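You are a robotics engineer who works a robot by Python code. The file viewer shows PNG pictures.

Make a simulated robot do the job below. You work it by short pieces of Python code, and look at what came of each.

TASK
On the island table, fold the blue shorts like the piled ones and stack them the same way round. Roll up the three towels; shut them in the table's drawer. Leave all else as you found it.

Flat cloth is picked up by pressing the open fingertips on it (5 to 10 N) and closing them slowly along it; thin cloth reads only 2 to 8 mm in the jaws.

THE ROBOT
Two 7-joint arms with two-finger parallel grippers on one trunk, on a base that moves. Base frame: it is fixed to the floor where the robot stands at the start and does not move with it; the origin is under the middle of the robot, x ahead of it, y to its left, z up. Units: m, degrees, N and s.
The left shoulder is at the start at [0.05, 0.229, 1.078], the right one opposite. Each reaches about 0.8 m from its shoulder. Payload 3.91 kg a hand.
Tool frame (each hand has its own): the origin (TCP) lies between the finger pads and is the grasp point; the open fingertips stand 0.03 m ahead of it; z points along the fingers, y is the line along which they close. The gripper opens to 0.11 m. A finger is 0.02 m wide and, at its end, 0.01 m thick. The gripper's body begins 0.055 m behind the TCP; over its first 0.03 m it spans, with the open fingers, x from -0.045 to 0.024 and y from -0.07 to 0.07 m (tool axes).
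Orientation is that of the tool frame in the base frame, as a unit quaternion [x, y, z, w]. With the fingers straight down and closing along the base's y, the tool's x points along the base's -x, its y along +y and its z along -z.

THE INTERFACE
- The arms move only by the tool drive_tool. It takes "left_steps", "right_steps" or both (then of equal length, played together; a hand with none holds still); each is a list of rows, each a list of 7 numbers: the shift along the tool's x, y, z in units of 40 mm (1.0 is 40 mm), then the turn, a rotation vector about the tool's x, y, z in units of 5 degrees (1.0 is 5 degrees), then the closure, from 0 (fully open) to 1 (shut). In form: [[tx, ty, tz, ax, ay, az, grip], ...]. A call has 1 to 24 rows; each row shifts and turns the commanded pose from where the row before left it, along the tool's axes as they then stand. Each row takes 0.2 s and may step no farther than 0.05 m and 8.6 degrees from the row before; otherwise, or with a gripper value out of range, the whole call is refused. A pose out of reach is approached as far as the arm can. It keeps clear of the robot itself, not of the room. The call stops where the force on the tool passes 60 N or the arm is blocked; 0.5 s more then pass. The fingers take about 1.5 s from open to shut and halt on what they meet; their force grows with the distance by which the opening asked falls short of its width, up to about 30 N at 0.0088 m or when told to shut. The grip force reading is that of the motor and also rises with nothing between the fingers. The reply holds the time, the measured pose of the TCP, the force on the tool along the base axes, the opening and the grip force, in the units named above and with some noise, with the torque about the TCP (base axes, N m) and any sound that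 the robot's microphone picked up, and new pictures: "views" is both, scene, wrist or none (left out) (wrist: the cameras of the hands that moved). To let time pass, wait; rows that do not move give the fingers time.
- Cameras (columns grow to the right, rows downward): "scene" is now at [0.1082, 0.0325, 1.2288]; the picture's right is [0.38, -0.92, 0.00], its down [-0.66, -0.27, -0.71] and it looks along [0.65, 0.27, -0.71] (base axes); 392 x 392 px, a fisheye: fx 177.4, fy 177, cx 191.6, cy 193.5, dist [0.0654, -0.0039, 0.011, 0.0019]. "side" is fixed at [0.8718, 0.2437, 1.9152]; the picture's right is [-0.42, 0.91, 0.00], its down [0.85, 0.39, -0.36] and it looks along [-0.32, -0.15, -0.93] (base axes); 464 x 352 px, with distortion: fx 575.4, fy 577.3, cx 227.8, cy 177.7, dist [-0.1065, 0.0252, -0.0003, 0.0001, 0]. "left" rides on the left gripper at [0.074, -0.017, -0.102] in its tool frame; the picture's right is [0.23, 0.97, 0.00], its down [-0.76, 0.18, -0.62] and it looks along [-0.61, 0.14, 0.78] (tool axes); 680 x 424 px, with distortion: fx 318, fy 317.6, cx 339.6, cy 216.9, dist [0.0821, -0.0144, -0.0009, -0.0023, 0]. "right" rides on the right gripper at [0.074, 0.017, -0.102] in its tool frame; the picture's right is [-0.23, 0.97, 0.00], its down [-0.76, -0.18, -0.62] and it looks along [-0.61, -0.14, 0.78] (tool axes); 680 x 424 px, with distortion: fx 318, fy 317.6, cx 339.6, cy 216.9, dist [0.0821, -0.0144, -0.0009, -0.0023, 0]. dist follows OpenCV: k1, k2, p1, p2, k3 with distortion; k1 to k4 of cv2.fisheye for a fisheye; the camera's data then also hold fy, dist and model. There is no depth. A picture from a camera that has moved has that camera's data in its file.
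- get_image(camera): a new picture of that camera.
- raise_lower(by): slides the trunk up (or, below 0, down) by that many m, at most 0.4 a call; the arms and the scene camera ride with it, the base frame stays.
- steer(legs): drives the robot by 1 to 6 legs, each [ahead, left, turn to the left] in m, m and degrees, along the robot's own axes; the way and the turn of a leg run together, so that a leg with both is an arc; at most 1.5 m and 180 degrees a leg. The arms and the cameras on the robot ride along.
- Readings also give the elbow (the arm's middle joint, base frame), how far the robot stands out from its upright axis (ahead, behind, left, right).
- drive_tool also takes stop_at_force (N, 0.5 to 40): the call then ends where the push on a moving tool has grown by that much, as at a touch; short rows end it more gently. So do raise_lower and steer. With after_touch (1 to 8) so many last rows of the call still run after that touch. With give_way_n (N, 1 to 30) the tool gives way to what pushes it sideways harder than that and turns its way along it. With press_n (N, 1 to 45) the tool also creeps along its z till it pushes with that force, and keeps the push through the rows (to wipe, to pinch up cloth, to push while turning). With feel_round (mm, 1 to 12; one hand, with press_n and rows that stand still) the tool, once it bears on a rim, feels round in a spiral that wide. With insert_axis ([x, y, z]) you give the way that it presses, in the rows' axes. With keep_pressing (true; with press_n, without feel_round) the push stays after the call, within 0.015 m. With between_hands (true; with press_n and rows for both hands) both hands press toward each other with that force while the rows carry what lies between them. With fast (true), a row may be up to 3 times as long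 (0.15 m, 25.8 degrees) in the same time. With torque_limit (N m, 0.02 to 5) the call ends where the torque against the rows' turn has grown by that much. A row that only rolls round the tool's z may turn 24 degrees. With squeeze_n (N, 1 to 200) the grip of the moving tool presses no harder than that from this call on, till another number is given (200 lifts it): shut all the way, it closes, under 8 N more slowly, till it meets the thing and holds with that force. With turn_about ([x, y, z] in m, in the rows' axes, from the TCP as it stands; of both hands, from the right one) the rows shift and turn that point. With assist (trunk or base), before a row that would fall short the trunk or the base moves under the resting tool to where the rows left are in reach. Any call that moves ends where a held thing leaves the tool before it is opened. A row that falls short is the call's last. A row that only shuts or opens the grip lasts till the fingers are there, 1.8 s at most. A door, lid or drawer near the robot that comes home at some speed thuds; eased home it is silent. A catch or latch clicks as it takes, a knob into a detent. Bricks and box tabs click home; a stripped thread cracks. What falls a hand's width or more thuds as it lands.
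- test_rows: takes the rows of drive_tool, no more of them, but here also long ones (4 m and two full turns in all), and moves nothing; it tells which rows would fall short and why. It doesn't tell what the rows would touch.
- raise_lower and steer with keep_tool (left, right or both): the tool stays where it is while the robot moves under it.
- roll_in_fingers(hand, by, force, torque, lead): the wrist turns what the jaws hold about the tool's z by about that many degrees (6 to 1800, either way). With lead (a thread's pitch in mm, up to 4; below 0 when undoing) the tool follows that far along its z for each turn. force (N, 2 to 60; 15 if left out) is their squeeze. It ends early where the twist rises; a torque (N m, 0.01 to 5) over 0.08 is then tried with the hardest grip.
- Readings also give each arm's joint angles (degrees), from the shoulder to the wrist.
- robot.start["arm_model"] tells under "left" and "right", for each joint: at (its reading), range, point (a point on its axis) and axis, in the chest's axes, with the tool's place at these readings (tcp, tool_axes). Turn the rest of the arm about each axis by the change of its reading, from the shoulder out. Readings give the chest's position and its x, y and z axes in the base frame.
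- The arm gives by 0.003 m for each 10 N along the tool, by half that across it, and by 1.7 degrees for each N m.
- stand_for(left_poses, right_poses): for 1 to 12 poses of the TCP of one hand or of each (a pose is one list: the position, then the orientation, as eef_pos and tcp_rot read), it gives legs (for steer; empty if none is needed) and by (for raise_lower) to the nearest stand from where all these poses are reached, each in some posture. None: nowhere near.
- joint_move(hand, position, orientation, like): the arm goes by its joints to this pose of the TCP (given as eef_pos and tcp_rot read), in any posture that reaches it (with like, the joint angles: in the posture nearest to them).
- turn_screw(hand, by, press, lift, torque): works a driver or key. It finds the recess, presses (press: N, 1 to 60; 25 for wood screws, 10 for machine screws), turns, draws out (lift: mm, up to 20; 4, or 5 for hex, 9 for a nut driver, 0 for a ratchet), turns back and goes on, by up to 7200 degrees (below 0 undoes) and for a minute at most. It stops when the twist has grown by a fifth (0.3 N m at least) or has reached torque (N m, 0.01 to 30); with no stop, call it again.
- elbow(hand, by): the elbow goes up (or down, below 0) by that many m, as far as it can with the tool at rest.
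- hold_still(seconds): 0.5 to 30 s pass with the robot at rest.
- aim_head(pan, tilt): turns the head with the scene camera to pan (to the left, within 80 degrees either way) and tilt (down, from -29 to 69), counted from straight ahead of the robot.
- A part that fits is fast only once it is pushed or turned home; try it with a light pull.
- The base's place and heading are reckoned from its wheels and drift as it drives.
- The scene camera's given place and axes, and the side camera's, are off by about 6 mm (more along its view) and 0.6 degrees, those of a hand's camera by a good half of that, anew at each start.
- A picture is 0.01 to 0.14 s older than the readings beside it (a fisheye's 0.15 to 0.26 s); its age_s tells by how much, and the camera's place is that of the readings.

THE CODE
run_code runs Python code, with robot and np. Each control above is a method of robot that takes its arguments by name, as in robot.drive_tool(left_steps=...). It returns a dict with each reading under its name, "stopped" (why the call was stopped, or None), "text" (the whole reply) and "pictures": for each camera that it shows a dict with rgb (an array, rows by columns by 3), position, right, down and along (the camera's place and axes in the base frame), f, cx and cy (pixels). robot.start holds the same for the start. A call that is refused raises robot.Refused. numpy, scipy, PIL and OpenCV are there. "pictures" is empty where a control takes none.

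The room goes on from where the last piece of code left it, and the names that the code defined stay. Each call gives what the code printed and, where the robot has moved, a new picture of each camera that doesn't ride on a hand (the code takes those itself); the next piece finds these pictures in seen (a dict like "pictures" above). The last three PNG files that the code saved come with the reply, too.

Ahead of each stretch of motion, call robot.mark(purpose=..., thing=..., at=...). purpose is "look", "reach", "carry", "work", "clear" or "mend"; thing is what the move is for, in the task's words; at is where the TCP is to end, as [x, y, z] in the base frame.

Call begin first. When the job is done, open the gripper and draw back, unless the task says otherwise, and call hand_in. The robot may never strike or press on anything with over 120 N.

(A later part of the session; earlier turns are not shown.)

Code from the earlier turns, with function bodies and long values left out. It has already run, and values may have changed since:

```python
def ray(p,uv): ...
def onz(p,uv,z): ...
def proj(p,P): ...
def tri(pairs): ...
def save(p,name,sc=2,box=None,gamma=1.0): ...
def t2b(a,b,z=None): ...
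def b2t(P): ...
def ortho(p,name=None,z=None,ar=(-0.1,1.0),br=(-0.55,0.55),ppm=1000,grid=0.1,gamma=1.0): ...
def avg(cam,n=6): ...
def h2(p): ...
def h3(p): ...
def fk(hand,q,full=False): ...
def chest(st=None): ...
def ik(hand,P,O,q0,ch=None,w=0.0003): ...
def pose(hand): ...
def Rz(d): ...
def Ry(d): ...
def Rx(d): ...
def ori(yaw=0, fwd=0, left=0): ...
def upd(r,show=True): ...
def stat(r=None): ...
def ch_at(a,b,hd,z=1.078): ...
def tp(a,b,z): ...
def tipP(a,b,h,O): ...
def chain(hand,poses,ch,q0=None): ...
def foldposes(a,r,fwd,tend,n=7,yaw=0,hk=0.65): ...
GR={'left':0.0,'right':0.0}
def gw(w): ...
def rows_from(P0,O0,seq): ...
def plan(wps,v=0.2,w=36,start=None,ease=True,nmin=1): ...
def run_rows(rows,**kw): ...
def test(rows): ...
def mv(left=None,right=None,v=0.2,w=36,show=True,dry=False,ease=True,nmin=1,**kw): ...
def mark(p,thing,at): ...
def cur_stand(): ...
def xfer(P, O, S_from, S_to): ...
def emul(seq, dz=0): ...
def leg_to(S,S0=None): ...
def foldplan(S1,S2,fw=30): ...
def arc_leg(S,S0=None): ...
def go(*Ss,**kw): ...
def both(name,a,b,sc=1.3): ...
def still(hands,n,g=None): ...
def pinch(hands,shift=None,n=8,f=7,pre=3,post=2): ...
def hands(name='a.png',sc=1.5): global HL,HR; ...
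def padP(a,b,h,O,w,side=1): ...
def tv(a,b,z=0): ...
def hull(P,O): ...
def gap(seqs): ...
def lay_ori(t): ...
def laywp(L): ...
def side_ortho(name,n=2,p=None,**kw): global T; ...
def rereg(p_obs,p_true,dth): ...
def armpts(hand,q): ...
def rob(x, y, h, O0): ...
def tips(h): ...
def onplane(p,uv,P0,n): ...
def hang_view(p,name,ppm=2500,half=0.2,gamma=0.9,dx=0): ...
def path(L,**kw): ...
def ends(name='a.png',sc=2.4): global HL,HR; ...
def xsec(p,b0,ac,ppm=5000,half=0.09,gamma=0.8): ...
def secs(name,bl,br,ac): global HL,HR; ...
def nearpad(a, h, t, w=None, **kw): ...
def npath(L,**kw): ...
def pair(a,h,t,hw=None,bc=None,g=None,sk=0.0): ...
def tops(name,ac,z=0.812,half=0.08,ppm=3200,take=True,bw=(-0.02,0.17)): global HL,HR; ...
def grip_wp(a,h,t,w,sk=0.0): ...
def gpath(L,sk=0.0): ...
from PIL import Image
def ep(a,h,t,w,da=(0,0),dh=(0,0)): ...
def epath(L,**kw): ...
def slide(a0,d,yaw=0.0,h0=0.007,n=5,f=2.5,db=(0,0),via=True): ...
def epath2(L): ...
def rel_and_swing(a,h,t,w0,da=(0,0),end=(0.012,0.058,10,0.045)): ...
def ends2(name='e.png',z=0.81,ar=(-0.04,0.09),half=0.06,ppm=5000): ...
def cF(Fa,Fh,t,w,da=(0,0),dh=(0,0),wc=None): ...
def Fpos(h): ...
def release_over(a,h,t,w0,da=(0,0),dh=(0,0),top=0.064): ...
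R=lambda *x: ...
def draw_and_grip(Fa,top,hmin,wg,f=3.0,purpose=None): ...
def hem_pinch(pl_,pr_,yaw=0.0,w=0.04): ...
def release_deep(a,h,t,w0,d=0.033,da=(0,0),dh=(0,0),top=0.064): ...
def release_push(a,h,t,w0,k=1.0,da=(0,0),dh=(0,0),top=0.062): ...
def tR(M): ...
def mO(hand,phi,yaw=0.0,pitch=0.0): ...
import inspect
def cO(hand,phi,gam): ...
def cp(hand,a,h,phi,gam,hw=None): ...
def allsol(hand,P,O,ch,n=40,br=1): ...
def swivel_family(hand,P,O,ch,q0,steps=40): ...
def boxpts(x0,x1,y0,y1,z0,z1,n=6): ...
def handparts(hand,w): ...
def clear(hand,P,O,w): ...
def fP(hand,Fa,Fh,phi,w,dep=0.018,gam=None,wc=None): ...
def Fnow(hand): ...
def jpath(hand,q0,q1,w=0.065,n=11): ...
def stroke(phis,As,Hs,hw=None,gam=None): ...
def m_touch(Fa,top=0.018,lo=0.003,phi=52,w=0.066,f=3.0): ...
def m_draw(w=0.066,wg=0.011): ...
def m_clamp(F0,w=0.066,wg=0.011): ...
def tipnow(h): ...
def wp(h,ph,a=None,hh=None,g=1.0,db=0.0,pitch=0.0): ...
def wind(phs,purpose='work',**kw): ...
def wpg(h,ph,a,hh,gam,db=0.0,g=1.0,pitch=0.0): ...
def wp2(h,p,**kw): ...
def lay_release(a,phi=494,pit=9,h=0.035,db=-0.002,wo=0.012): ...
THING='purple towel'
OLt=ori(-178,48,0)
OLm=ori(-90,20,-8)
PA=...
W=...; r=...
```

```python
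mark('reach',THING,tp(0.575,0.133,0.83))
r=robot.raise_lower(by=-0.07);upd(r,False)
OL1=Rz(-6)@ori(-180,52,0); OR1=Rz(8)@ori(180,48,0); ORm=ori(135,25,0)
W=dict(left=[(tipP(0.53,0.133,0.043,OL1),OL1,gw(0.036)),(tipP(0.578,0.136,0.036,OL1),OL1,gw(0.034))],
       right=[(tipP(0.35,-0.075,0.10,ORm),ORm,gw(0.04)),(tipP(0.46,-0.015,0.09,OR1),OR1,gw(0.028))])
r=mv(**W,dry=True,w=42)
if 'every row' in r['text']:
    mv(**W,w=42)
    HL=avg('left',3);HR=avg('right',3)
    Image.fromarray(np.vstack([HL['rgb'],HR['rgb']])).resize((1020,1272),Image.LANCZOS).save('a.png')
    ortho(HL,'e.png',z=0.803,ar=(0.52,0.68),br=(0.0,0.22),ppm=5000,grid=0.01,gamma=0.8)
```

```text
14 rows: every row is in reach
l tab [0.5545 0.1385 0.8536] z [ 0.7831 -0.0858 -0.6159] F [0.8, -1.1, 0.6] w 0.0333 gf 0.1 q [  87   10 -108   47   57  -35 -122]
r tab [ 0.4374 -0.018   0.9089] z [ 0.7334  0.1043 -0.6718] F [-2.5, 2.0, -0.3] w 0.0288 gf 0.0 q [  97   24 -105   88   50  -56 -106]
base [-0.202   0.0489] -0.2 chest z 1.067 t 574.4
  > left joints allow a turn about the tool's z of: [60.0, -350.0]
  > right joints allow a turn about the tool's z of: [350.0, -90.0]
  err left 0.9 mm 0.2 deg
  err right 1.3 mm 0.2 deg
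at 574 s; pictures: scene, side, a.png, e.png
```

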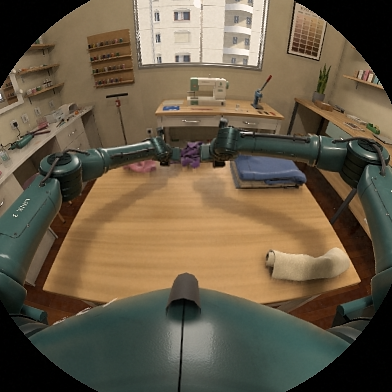

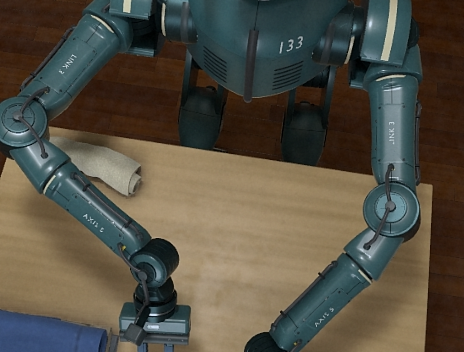

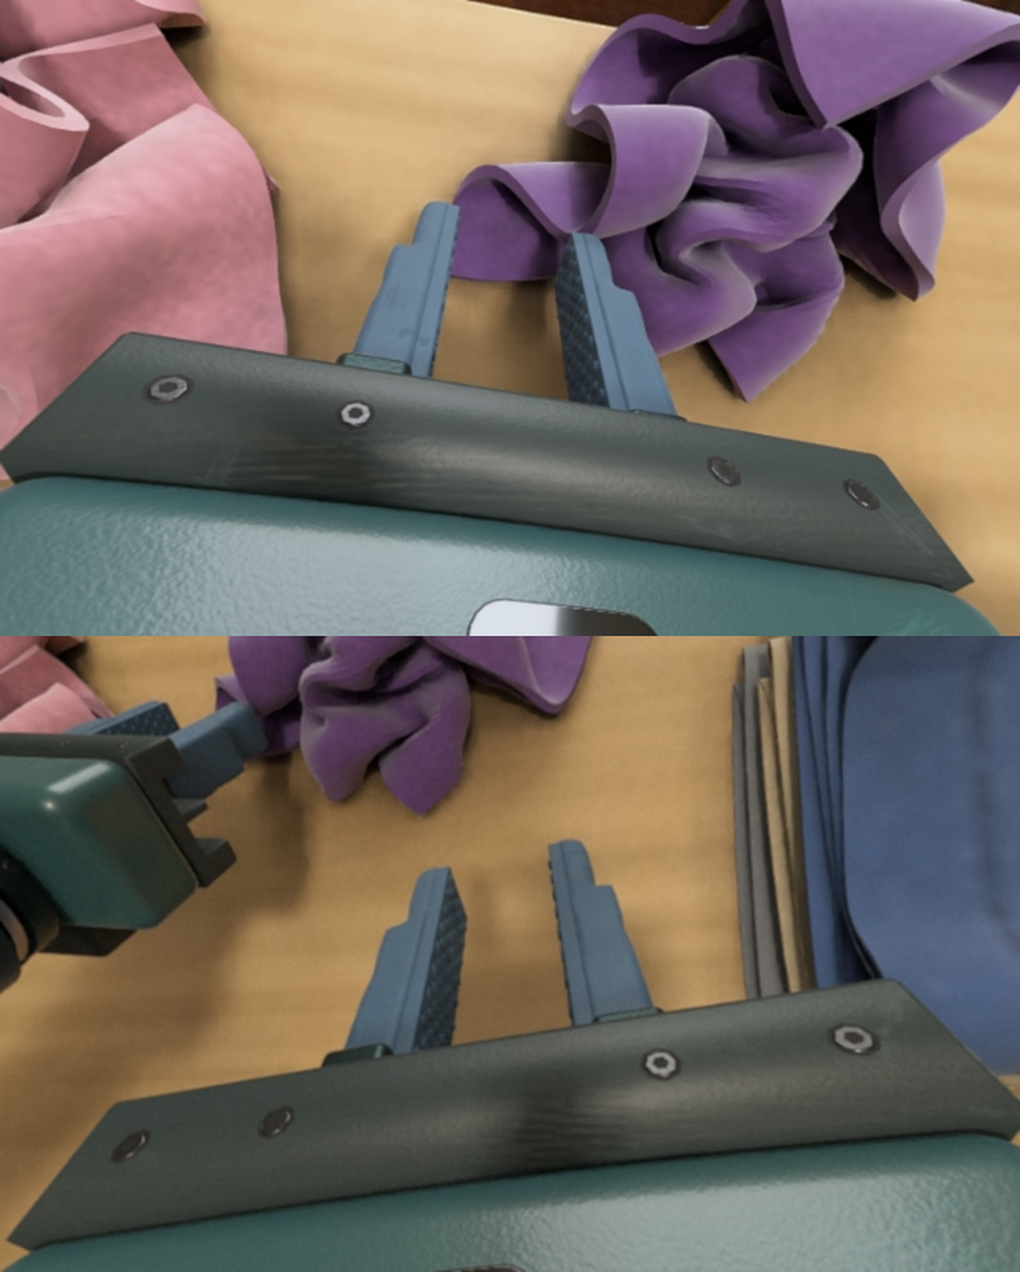

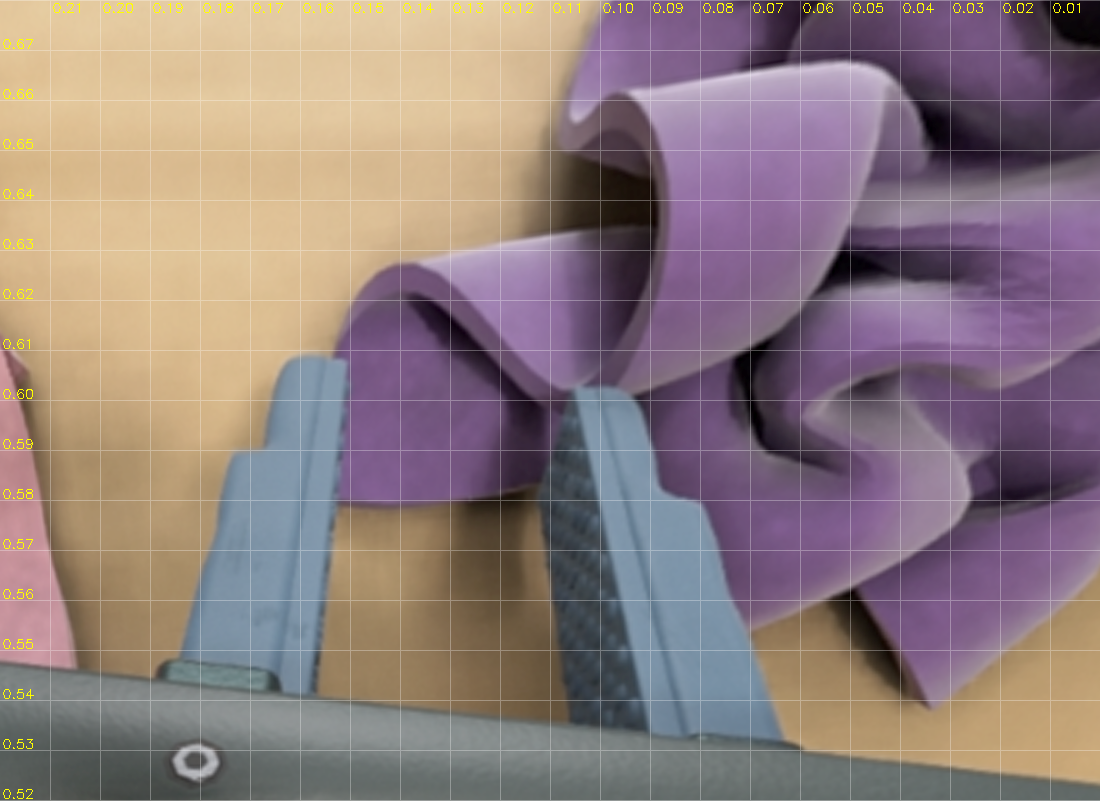

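```python
def pinch_t(h,n=6,f=6,pre=3,post=2,shift=0):
    g0=GR[h]; w0=(1-g0)*0.11
    rows={h:[[0,0,0,0,0,0,g0]]*pre+[[0,shift*w0/2/n/0.04,0,0,0,0,g0+(1-g0)*(i+1)/n] for i in range(n)]+[[0,0,0,0,0,0,1.0]]*post}
    ax=[float(x) for x in pose(h)[1].T@np.array([0,0,-1.])]
    r=run_rows(rows,press_n=f,insert_axis=ax); stat(r); return r
W=dict(left=[(tipP(0.590,0.136,0.02,OL1),OL1,gw(0.026)),(tipP(0.595,0.136,0.0135,OL1),OL1,gw(0.026))])
r=mv(**W,dry=True)
if 'every row' in r['text']:
    mark('reach',THING,W['left'][-1][0])
    mv(**W,v=0.06,show=False)
    mark('work',THING,W['left'][-1][0])
    pinch_t('left')
    HL=avg('left',3);HR=avg('right',3)
    Image.fromarray(np.vstack([HL['rgb'],HR['rgb']])).resize((1020,1272),Image.LANCZOS).save('a.png')
```

```text
1 rows: every row is in reach
l tab [0.5717 0.1384 0.8345] z [ 0.7878 -0.0814 -0.6105] F [1.6, -1.3, 6.4] w 0.0054 gf 6.2 q [  83    4 -107   34   62  -31 -130]
r tab [ 0.4369 -0.0178  0.9089] z [ 0.7336  0.1017 -0.6719] F [-2.5, 2.0, -0.5] w 0.0288 gf 0.0 q [  97   24 -105   88   50  -56 -106]
base [-0.202   0.0489] -0.2 chest z 1.067 t 578.5
  > left_mean force: [0.75, -1.09, 5.91]
  > right_mean force: [-2.34, 2.0, -0.44]
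  > left joints allow a turn about the tool's z of: [40.0, -350.0]
at 579 s; pictures: scene, side, a.png
```

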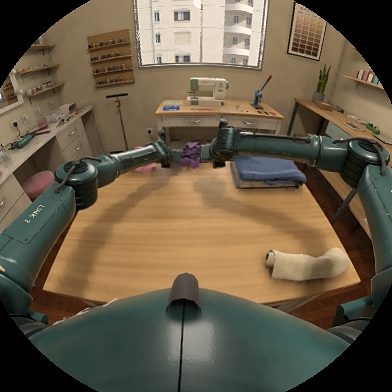

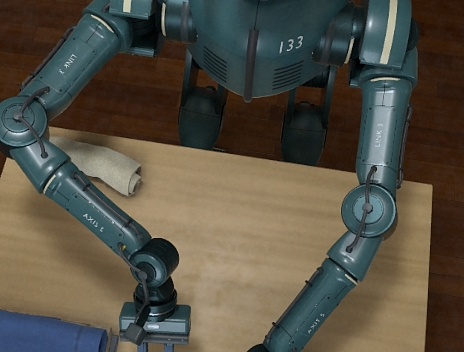

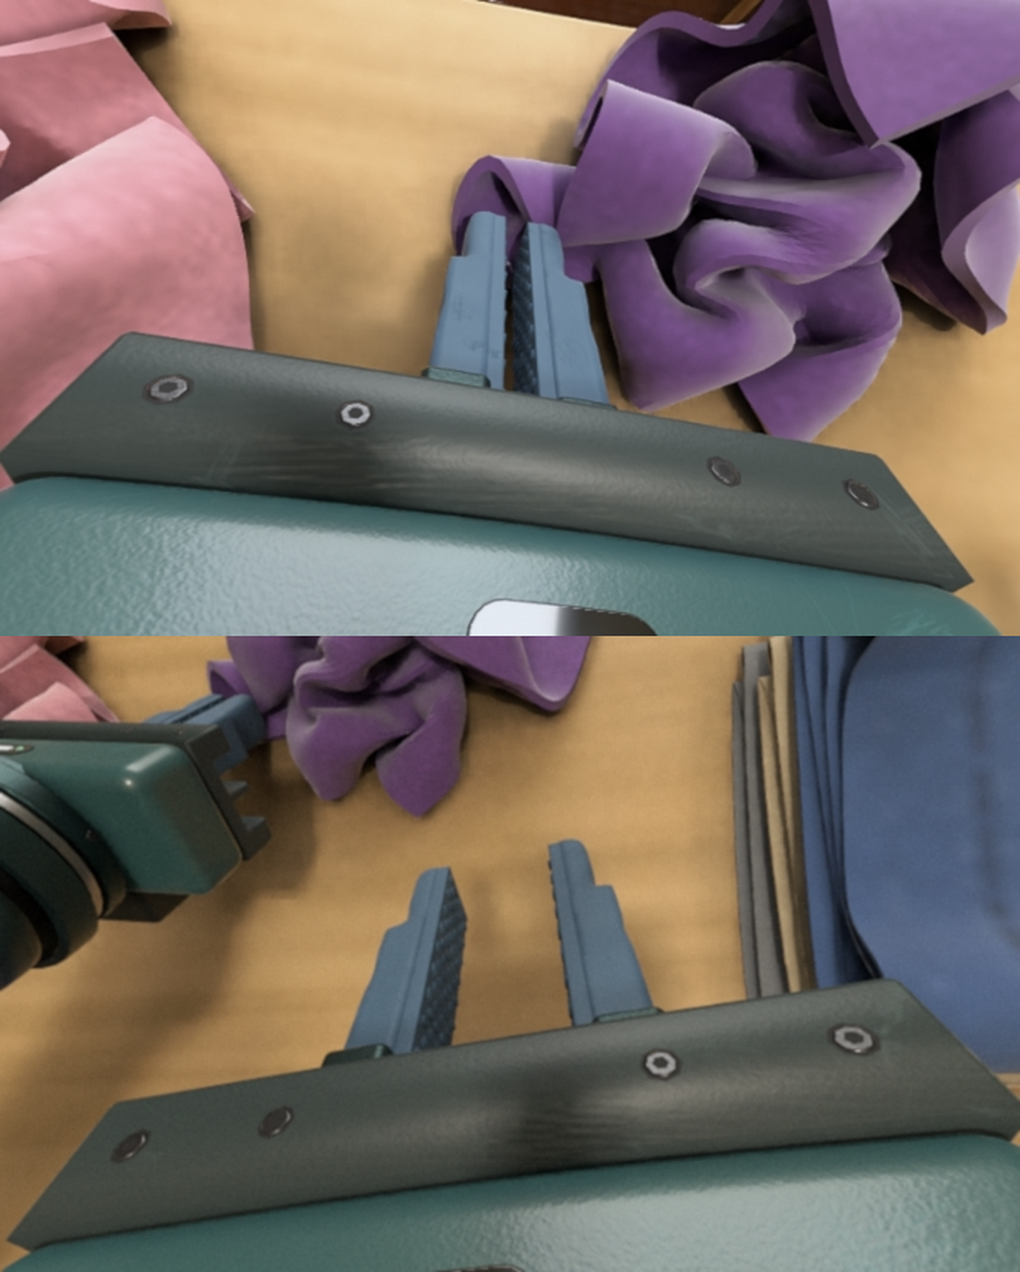

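```python
OL2=Rz(-10)@ori(-180,46,0)
W=dict(left=[(tipP(0.585,0.142,0.03,OL1),OL1,1.0),(tipP(0.505,0.19,0.065,OL2),OL2,1.0)],
       right=[(tipP(0.47,-0.012,0.085,OR1),OR1,gw(0.028)),(tipP(0.505,0.025,0.06,OR1),OR1,gw(0.028))])
r=mv(**W,dry=True)
if 'every row' in r['text']:
    mark('work',THING,W['left'][-1][0])
    mv(**W,v=0.1)
    HL=avg('left',3);HR=avg('right',3)
    Image.fromarray(np.vstack([HL['rgb'],HR['rgb']])).resize((1020,1272),Image.LANCZOS).save('a.png')
    ortho(HR,'e.png',z=0.803,ar=(0.48,0.66),br=(-0.08,0.16),ppm=4500,grid=0.01,gamma=0.7)
```

```text
4 rows: every row is in reach
l tab [0.4832 0.1933 0.8831] z [ 0.7036 -0.1252 -0.6994] F [1.1, -1.0, 0.6] w 0.0045 gf 8.0 q [  96   29 -109   77   61  -43 -123]
r tab [0.4835 0.0219 0.8801] z [ 0.7379  0.1121 -0.6655] F [-2.3, 2.4, -0.3] w 0.0288 gf 0.2 q [  92   13 -105   69   52  -50 -112]
base [-0.202   0.0489] -0.2 chest z 1.0668 t 580.5
  > left joints allow a turn about the tool's z of: [60.0, -360.0]
  > right joints allow a turn about the tool's z of: [340.0, -80.0]
  err left 2.8 mm 0.4 deg
  err right 0.6 mm 0.6 deg
at 581 s; pictures: scene, side, a.png, e.png
```

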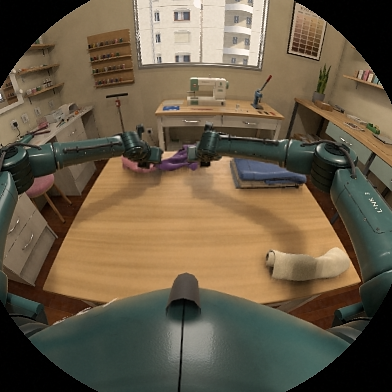

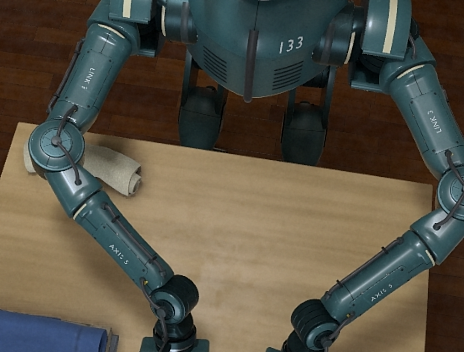

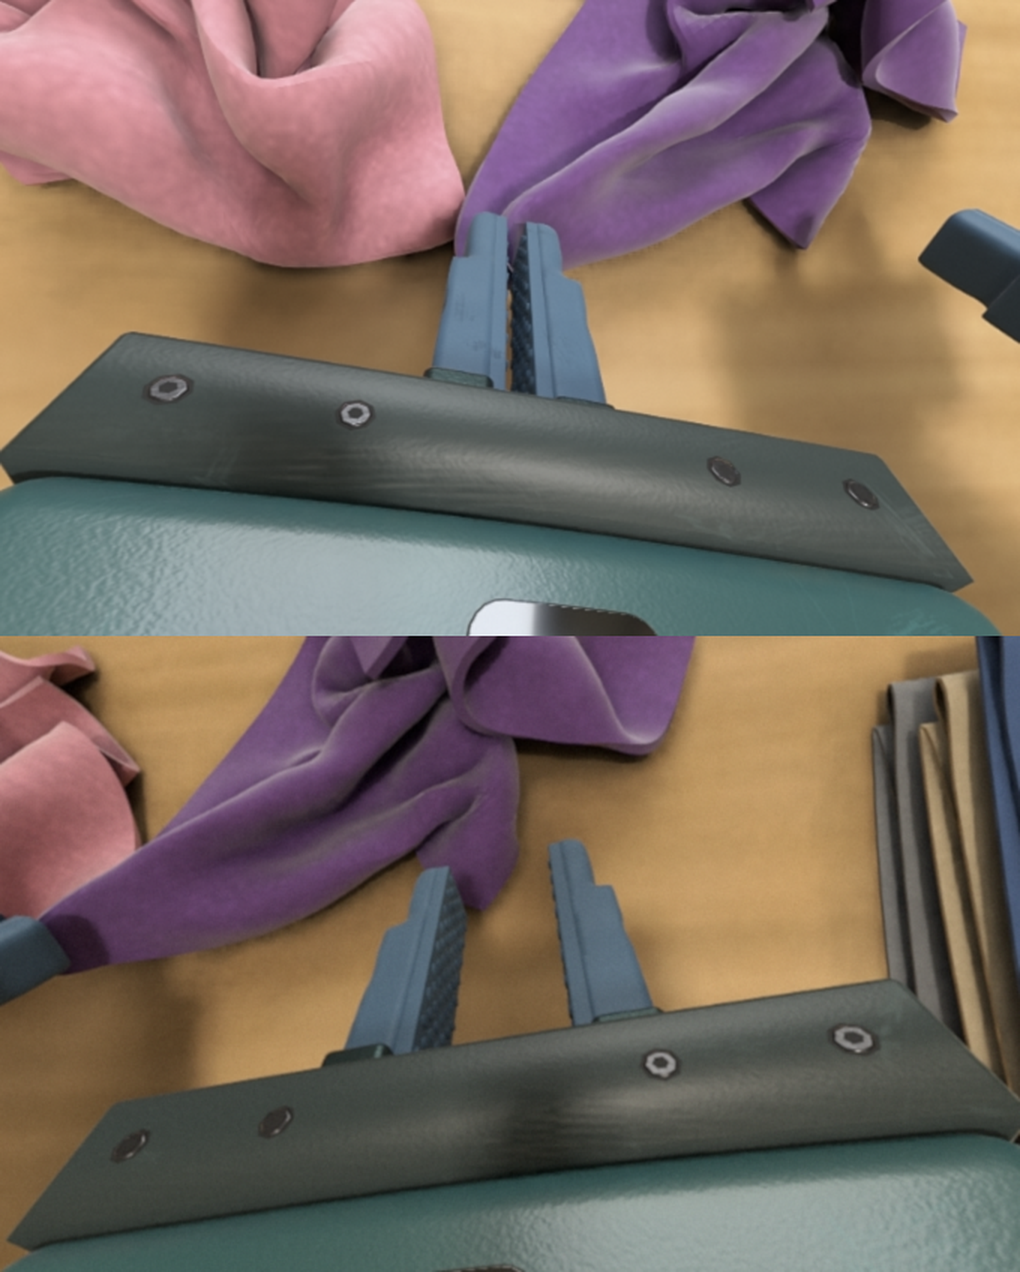

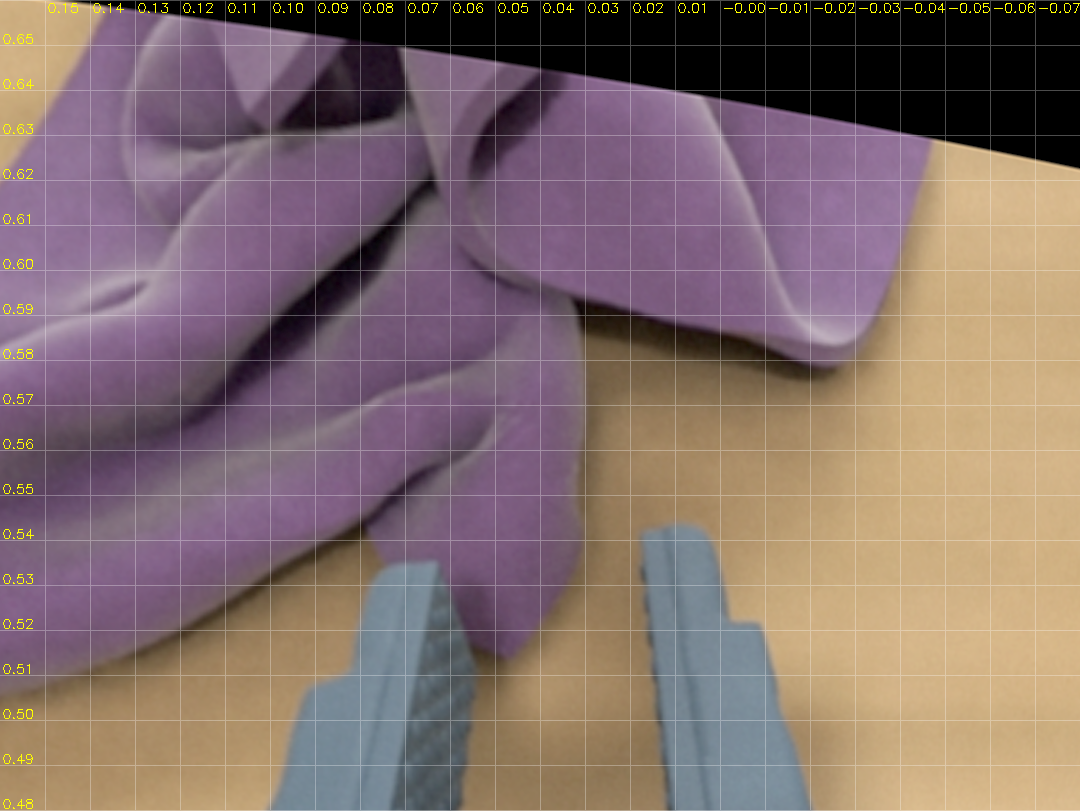

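```python
HL=avg('left',8);HR=avg('right',8)
def crop(p,box,sc,g=0.6):
    a=(255*(p['rgb']/255.)**g).astype(np.uint8); im=Image.fromarray(a).crop(box); return np.array(im.resize((im.width*sc,im.height*sc),Image.LANCZOS))
Image.fromarray(np.vstack([np.hstack([crop(HL,(470,50,610,190),5),crop(HR,(240,55,380,195),5)]),np.hstack([crop(PA,(360,40,500,180),5),crop(HL,(540,0,680,140),5)])])).save('z.png')
```

```text
at 581 s; pictures: z.png
```

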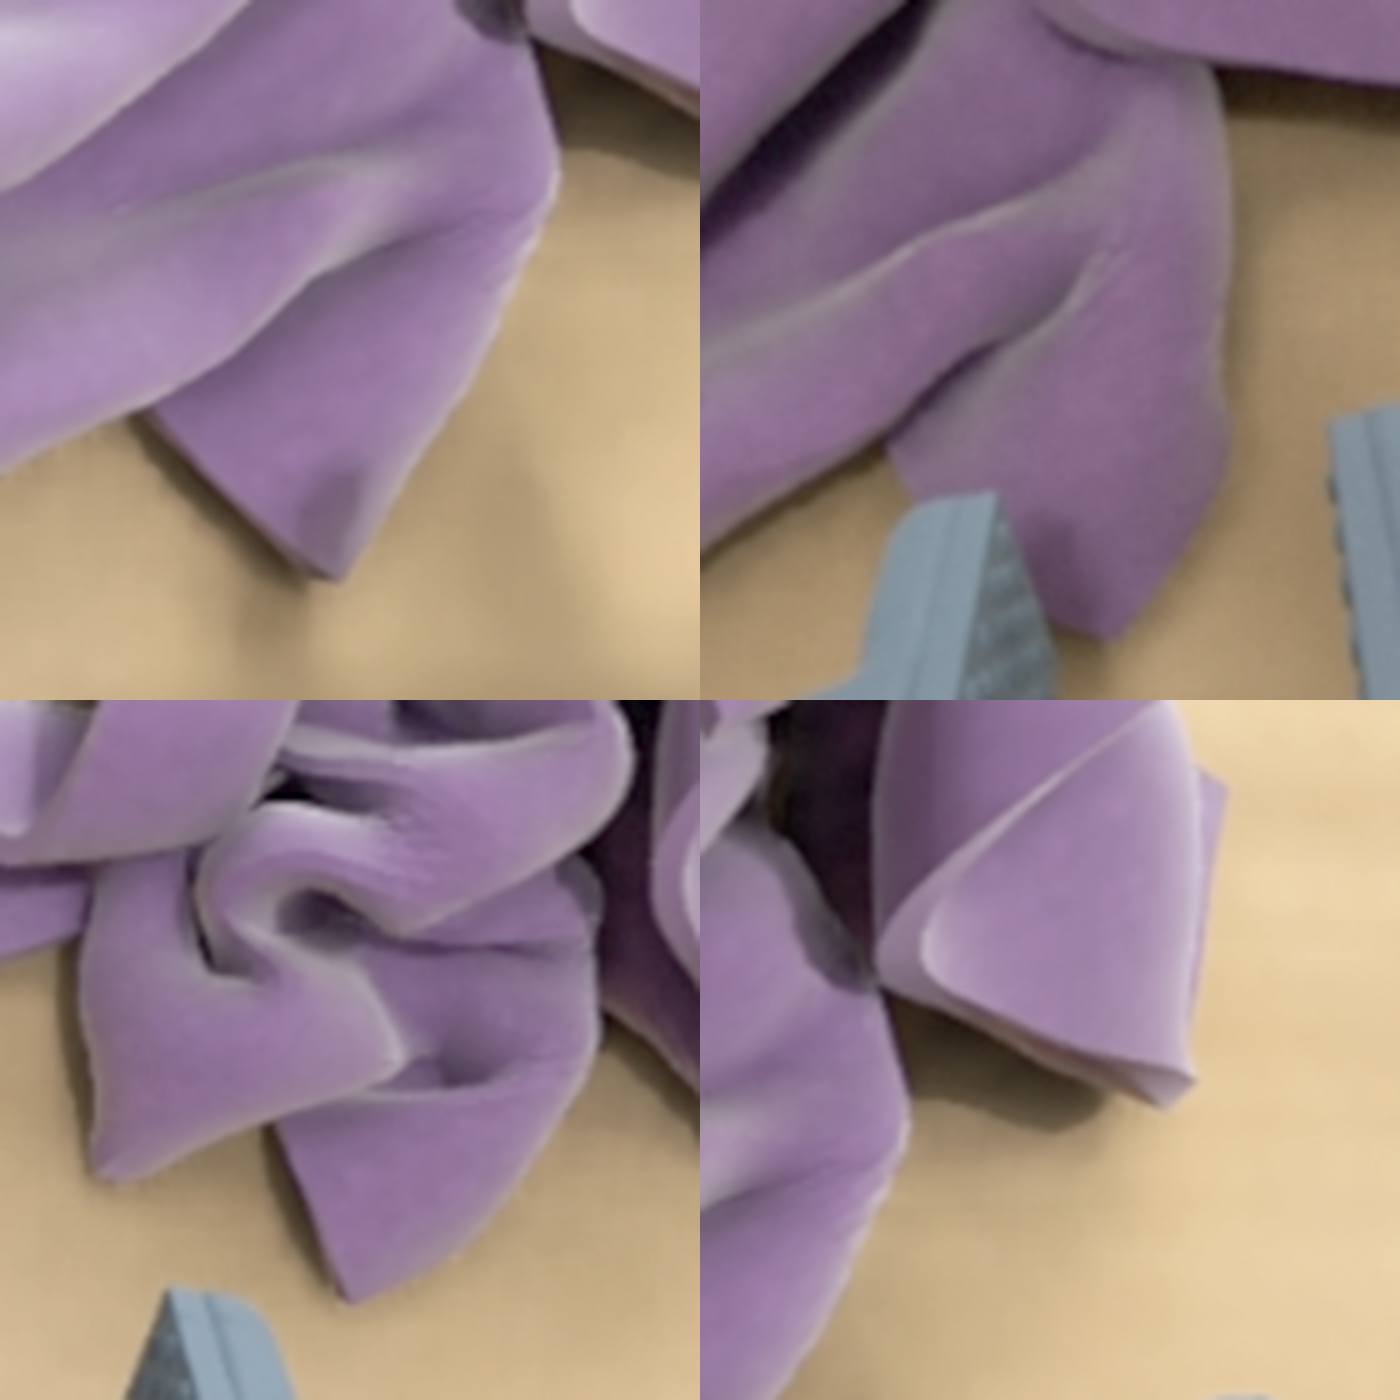

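```python
OR2=Rz(12)@ori(180,45,0)
W=dict(right=[(tipP(0.530,0.048,0.03,OR2),OR2,gw(0.028)),(tipP(0.538,0.05,0.0135,OR2),OR2,gw(0.028))],left=[(tipP(0.505,0.195,0.066,OL2),OL2,1.0)]*2)
r=mv(**W,dry=True)
if 'every row' in r['text']:
    mark('reach',THING,W['right'][-1][0])
    mv(**W,v=0.08,show=False,squeeze_n=200)
    mark('work',THING,W['right'][-1][0])
    pinch_t('right')
    HL=avg('left',3);HR=avg('right',3)
    Image.fromarray(np.vstack([HL['rgb'],HR['rgb']])).resize((1020,1272),Image.LANCZOS).save('a.png')
```

```text
3 rows: every row is in reach
l tab [0.4837 0.1994 0.8872] z [ 0.7101 -0.1248 -0.693 ] F [0.9, -0.9, 0.9] w 0.0035 gf 29.9 q [  96   30 -109   77   60  -42 -123]
r tab [0.5172 0.0454 0.8276] z [ 0.6947  0.1459 -0.7044] F [-2.9, 0.8, 6.1] w 0.0051 gf 3.5 q [  84    2 -103   46   60  -41 -129]
base [-0.202   0.0489] -0.2 chest z 1.0668 t 590.1
  > left_mean force: [0.85, -0.79, 0.69]
  > right_mean force: [-2.66, 1.07, 5.43]
  > right joints allow a turn about the tool's z of: [340.0, -40.0]
at 590 s; pictures: scene, side, a.png
```

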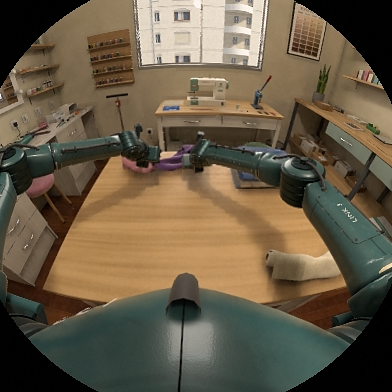

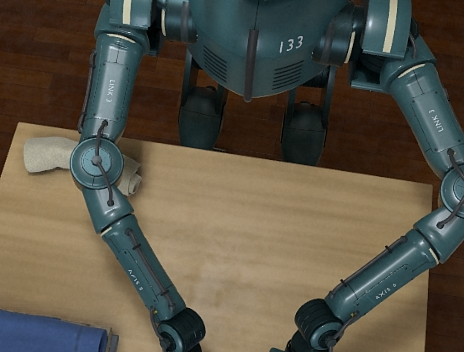

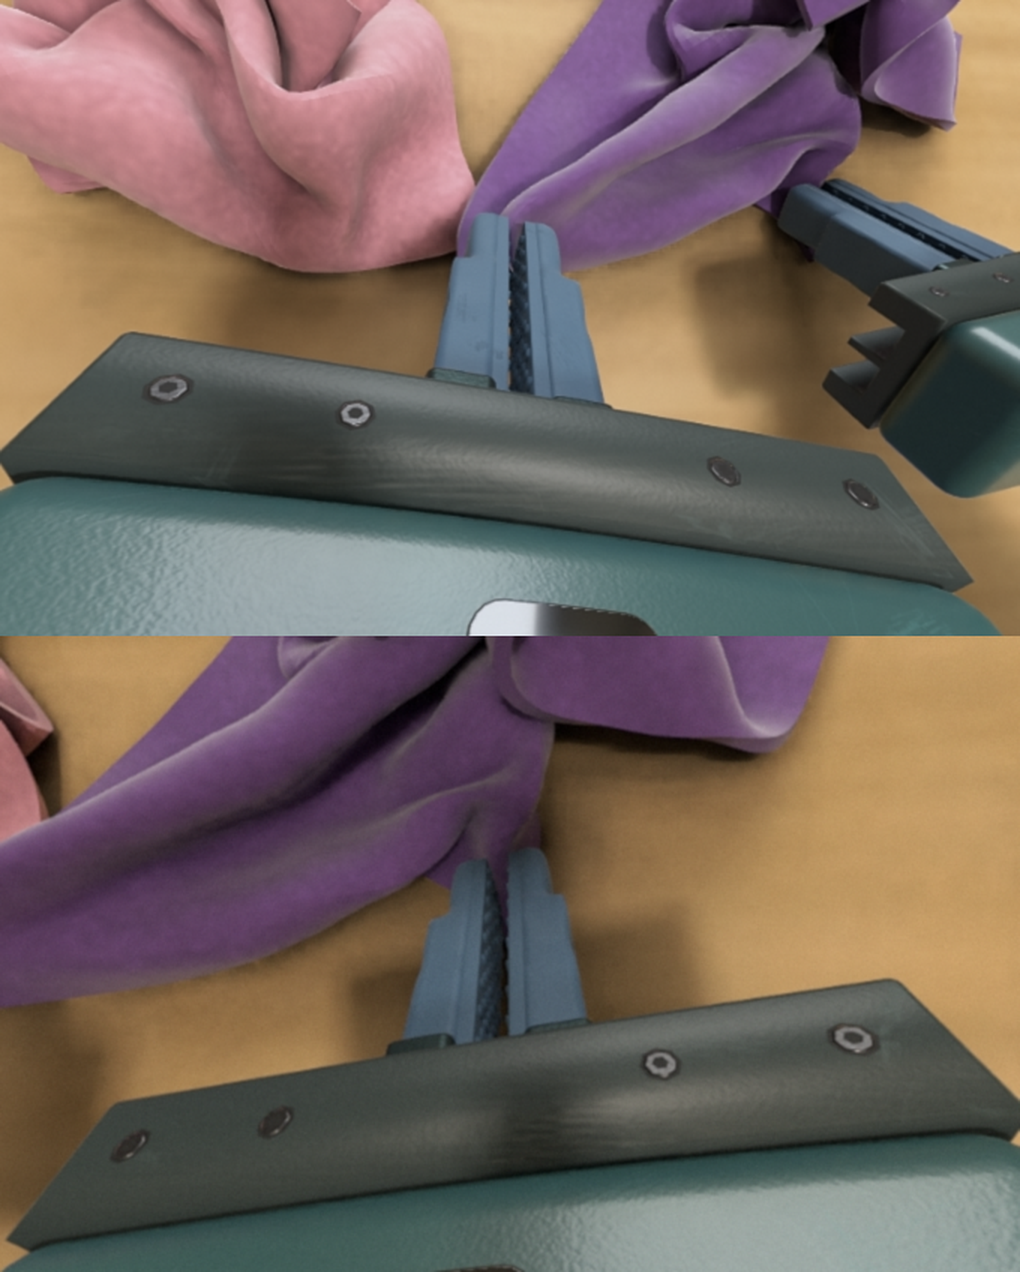

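```python
OLa=Rz(-10)@ori(-180,48,0); ORa=Rz(10)@ori(180,48,0)
W=dict(left=[(tipP(0.505,0.195,0.075,OL2),OL2,1.0),(tipP(0.47,0.19,0.16,OLa),OLa,1.0),(tipP(0.43,0.185,0.29,OLa),OLa,1.0)],
       right=[(tipP(0.528,0.042,0.04,OR2),OR2,1.0),(tipP(0.475,0.02,0.155,ORa),ORa,1.0),(tipP(0.43,0.01,0.29,ORa),ORa,1.0)])
r=mv(**W,dry=True)
if 'every row' in r['text']:
    mark('work',THING,W['left'][-1][0]+[0,0,0.07])
    mv(**W,v=0.15,show=False)
    r=robot.raise_lower(by=0.07);upd(r)
    HL=avg('left',3);HR=avg('right',3)
    Image.fromarray(np.vstack([HL['rgb'],HR['rgb']])).resize((1020,1272),Image.LANCZOS).save('a.png')
    save(avg('scene',3),'sc.png',6,box=(110,60,270,230),gamma=0.7)
```

```text
9 rows: every row is in reach
l tab [0.4081 0.1881 1.1778] z [ 0.7337 -0.1236 -0.6682] F [0.8, -0.9, 0.7] w 0.0035 gf 29.5 q [ 119   36 -100   92   77  -64 -128]
r tab [0.4096 0.0076 1.1752] z [ 0.7257  0.1261 -0.6764] F [-1.4, 2.1, -1.2] w 0.0029 gf 29.8 q [ 114   21  -93   84   72  -70 -122]
base [-0.202   0.0489] -0.2 chest z 1.1372 t 594.5
at 595 s; pictures: scene, side, a.png, sc.png
```

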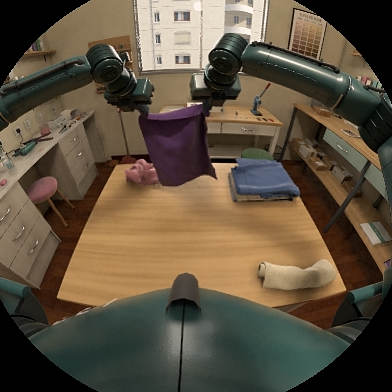

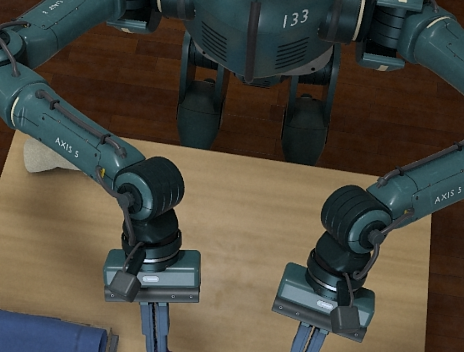

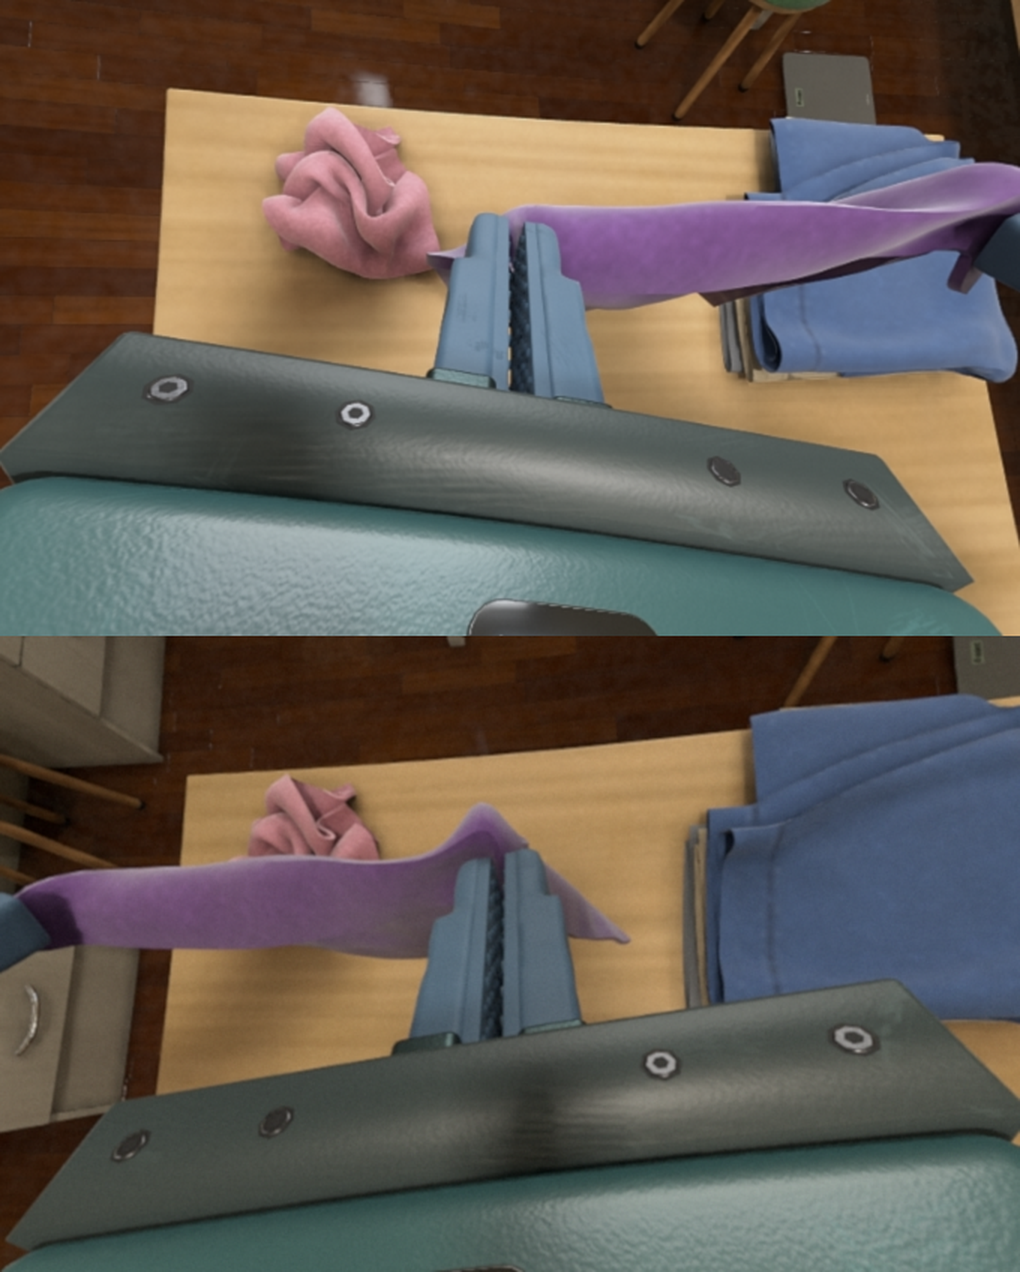

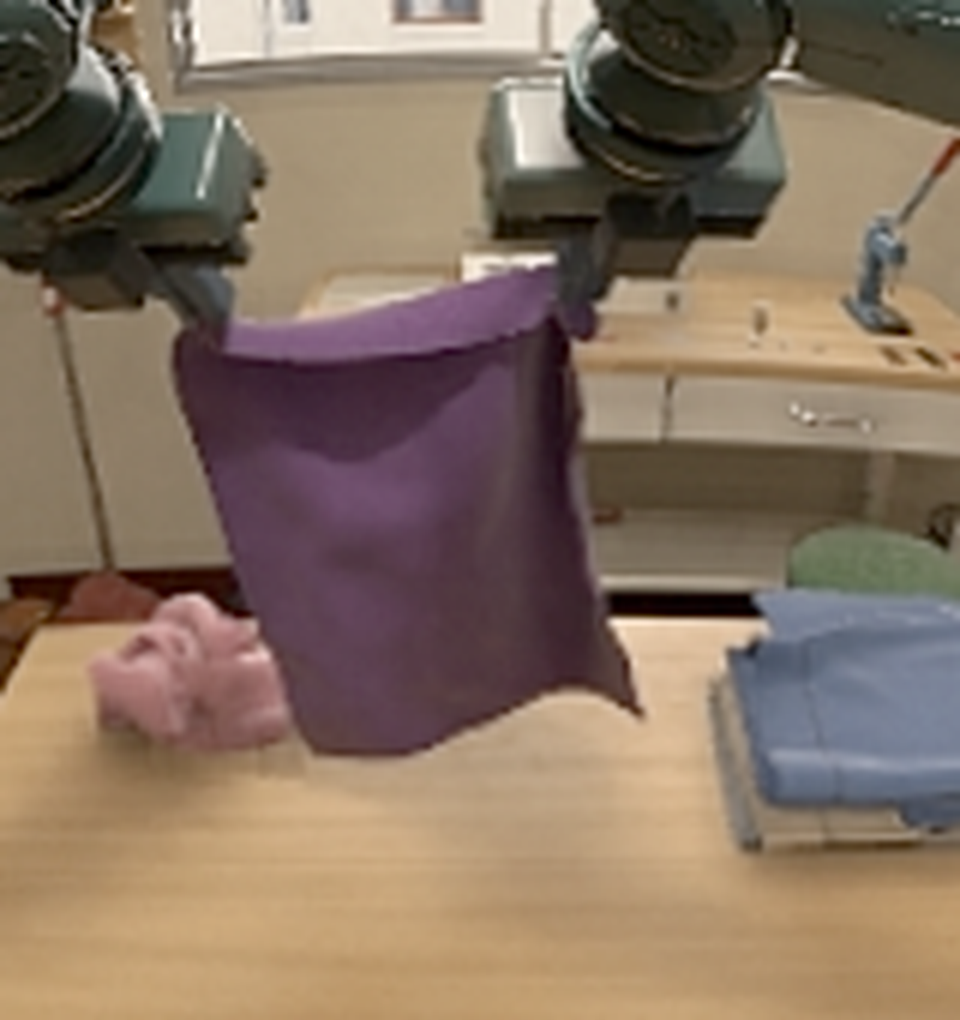

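```python
SC=avg('scene',3)
A1,e1=tri([(SC,(161.7,185.3)),(HL,(285,169))]); A2,e2=tri([(SC,(217,179.3)),(HR,(419.3,203.3)),(HL,(477,203))])
print(b2t(A1),e1,b2t(A2),e2,np.linalg.norm(A1-A2))
for h,A in (('left',A1),('right',A2)):
    P,O=pose(h);t=P+0.03*O[:,2];print(h,b2t(t),np.linalg.norm(t-A))
stat()
```

```text
[0.5525 0.2009 0.7705] [np.float64(0.011299715637093448), np.float64(0.011299715637093442)] [ 0.4638 -0.051   0.8847] [np.float64(0.007244252776869875), np.float64(0.004269711653061089), np.float64(0.010809572346105484)] 0.29045920798125585
left [0.4301 0.1844 1.1578] 0.4064562926590177
right [0.4314 0.0114 1.1549] 0.27918540984603235
l tab [0.4081 0.1881 1.1778] z [ 0.7337 -0.1236 -0.6682] F [0.8, -0.9, 0.7] w 0.0035 gf 29.5 q [ 119   36 -100   92   77  -64 -128]
r tab [0.4096 0.0076 1.1752] z [ 0.7257  0.1261 -0.6764] F [-1.4, 2.1, -1.2] w 0.0029 gf 29.8 q [ 114   21  -93   84   72  -70 -122]
base [-0.202   0.0489] -0.2 chest z 1.1372 t 594.5
at 598 s; pictures: none, as the robot has not moved
```

```python
mark('carry',THING,tp(0.03,0.25,0.85))
go((-0.362,0.17,0))
S=cur_stand(); bc=S[1]+0.014
def flatlay(L,bc,hw):
    W={}
    for h,s in (('left',1),('right',-1)):
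        W[h]=[]
        for a,hh,t in L:
            O=Rz(-10*s)@ori(180,t,0); W[h].append((tipP(a,bc+s*hw,hh,O),O,1.0))
    return W
W=flatlay([(0.315,0.345,48),(0.30,0.305,47),(0.26,0.258,44),(0.18,0.175,38),(0.09,0.08,30),(0.03,0.022,25),(0.018,0.014,24)],bc,0.09)
r=mv(**W,dry=True)
if 'every row' in r['text']:
    mv(**W,v=0.14)
    HL=avg('left',3);HR=avg('right',3)
    Image.fromarray(np.vstack([HL['rgb'],HR['rgb']])).resize((1020,1272),Image.LANCZOS).save('a.png')
    side_ortho('so.png',3,ar=(-0.08,0.38),br=(-0.06,0.42),ppm=2000,grid=0.02)
```

```text
legs [[-0.16   0.121  0.2  ]]
l tab [0.2361 0.3151 1.1793] z [ 0.7354 -0.1206 -0.6668] F [0.4, -0.9, 0.5] w 0.0035 gf 29.9 q [ 119   36 -100   92   77  -64 -128]
r tab [0.2388 0.1349 1.1766] z [ 0.7243  0.1299 -0.6771] F [-2.6, 2.1, -0.6] w 0.0029 gf 29.8 q [ 114   21  -93   84   72  -70 -122]
base [-0.3687  0.1751] 0.2 chest z 1.1371 t 599.5
14 rows: every row is in reach
l tab [0.0058 0.2807 0.842 ] z [ 0.4063 -0.0674 -0.9112] F [1.2, -0.6, 3.5] w 0.0035 gf 29.9 q [  91   35 -118  129   46  -69  -83]
r tab [0.0069 0.0967 0.8408] z [ 0.4029  0.0752 -0.9122] F [-1.2, 1.3, -0.3] w 0.0029 gf 29.8 q [  85   32 -112  127   46  -74  -84]
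base [-0.3691  0.1755] 0.2 chest z 1.137 t 604.7
  > left joints allow a turn about the tool's z of: [110.0, -340.0]
  > right joints allow a turn about the tool's z of: [330.0, -120.0]
  err left 0.9 mm 0.4 deg
  err right 1.2 mm 0.3 deg
at 605 s; pictures: scene, side, a.png, so.png
```

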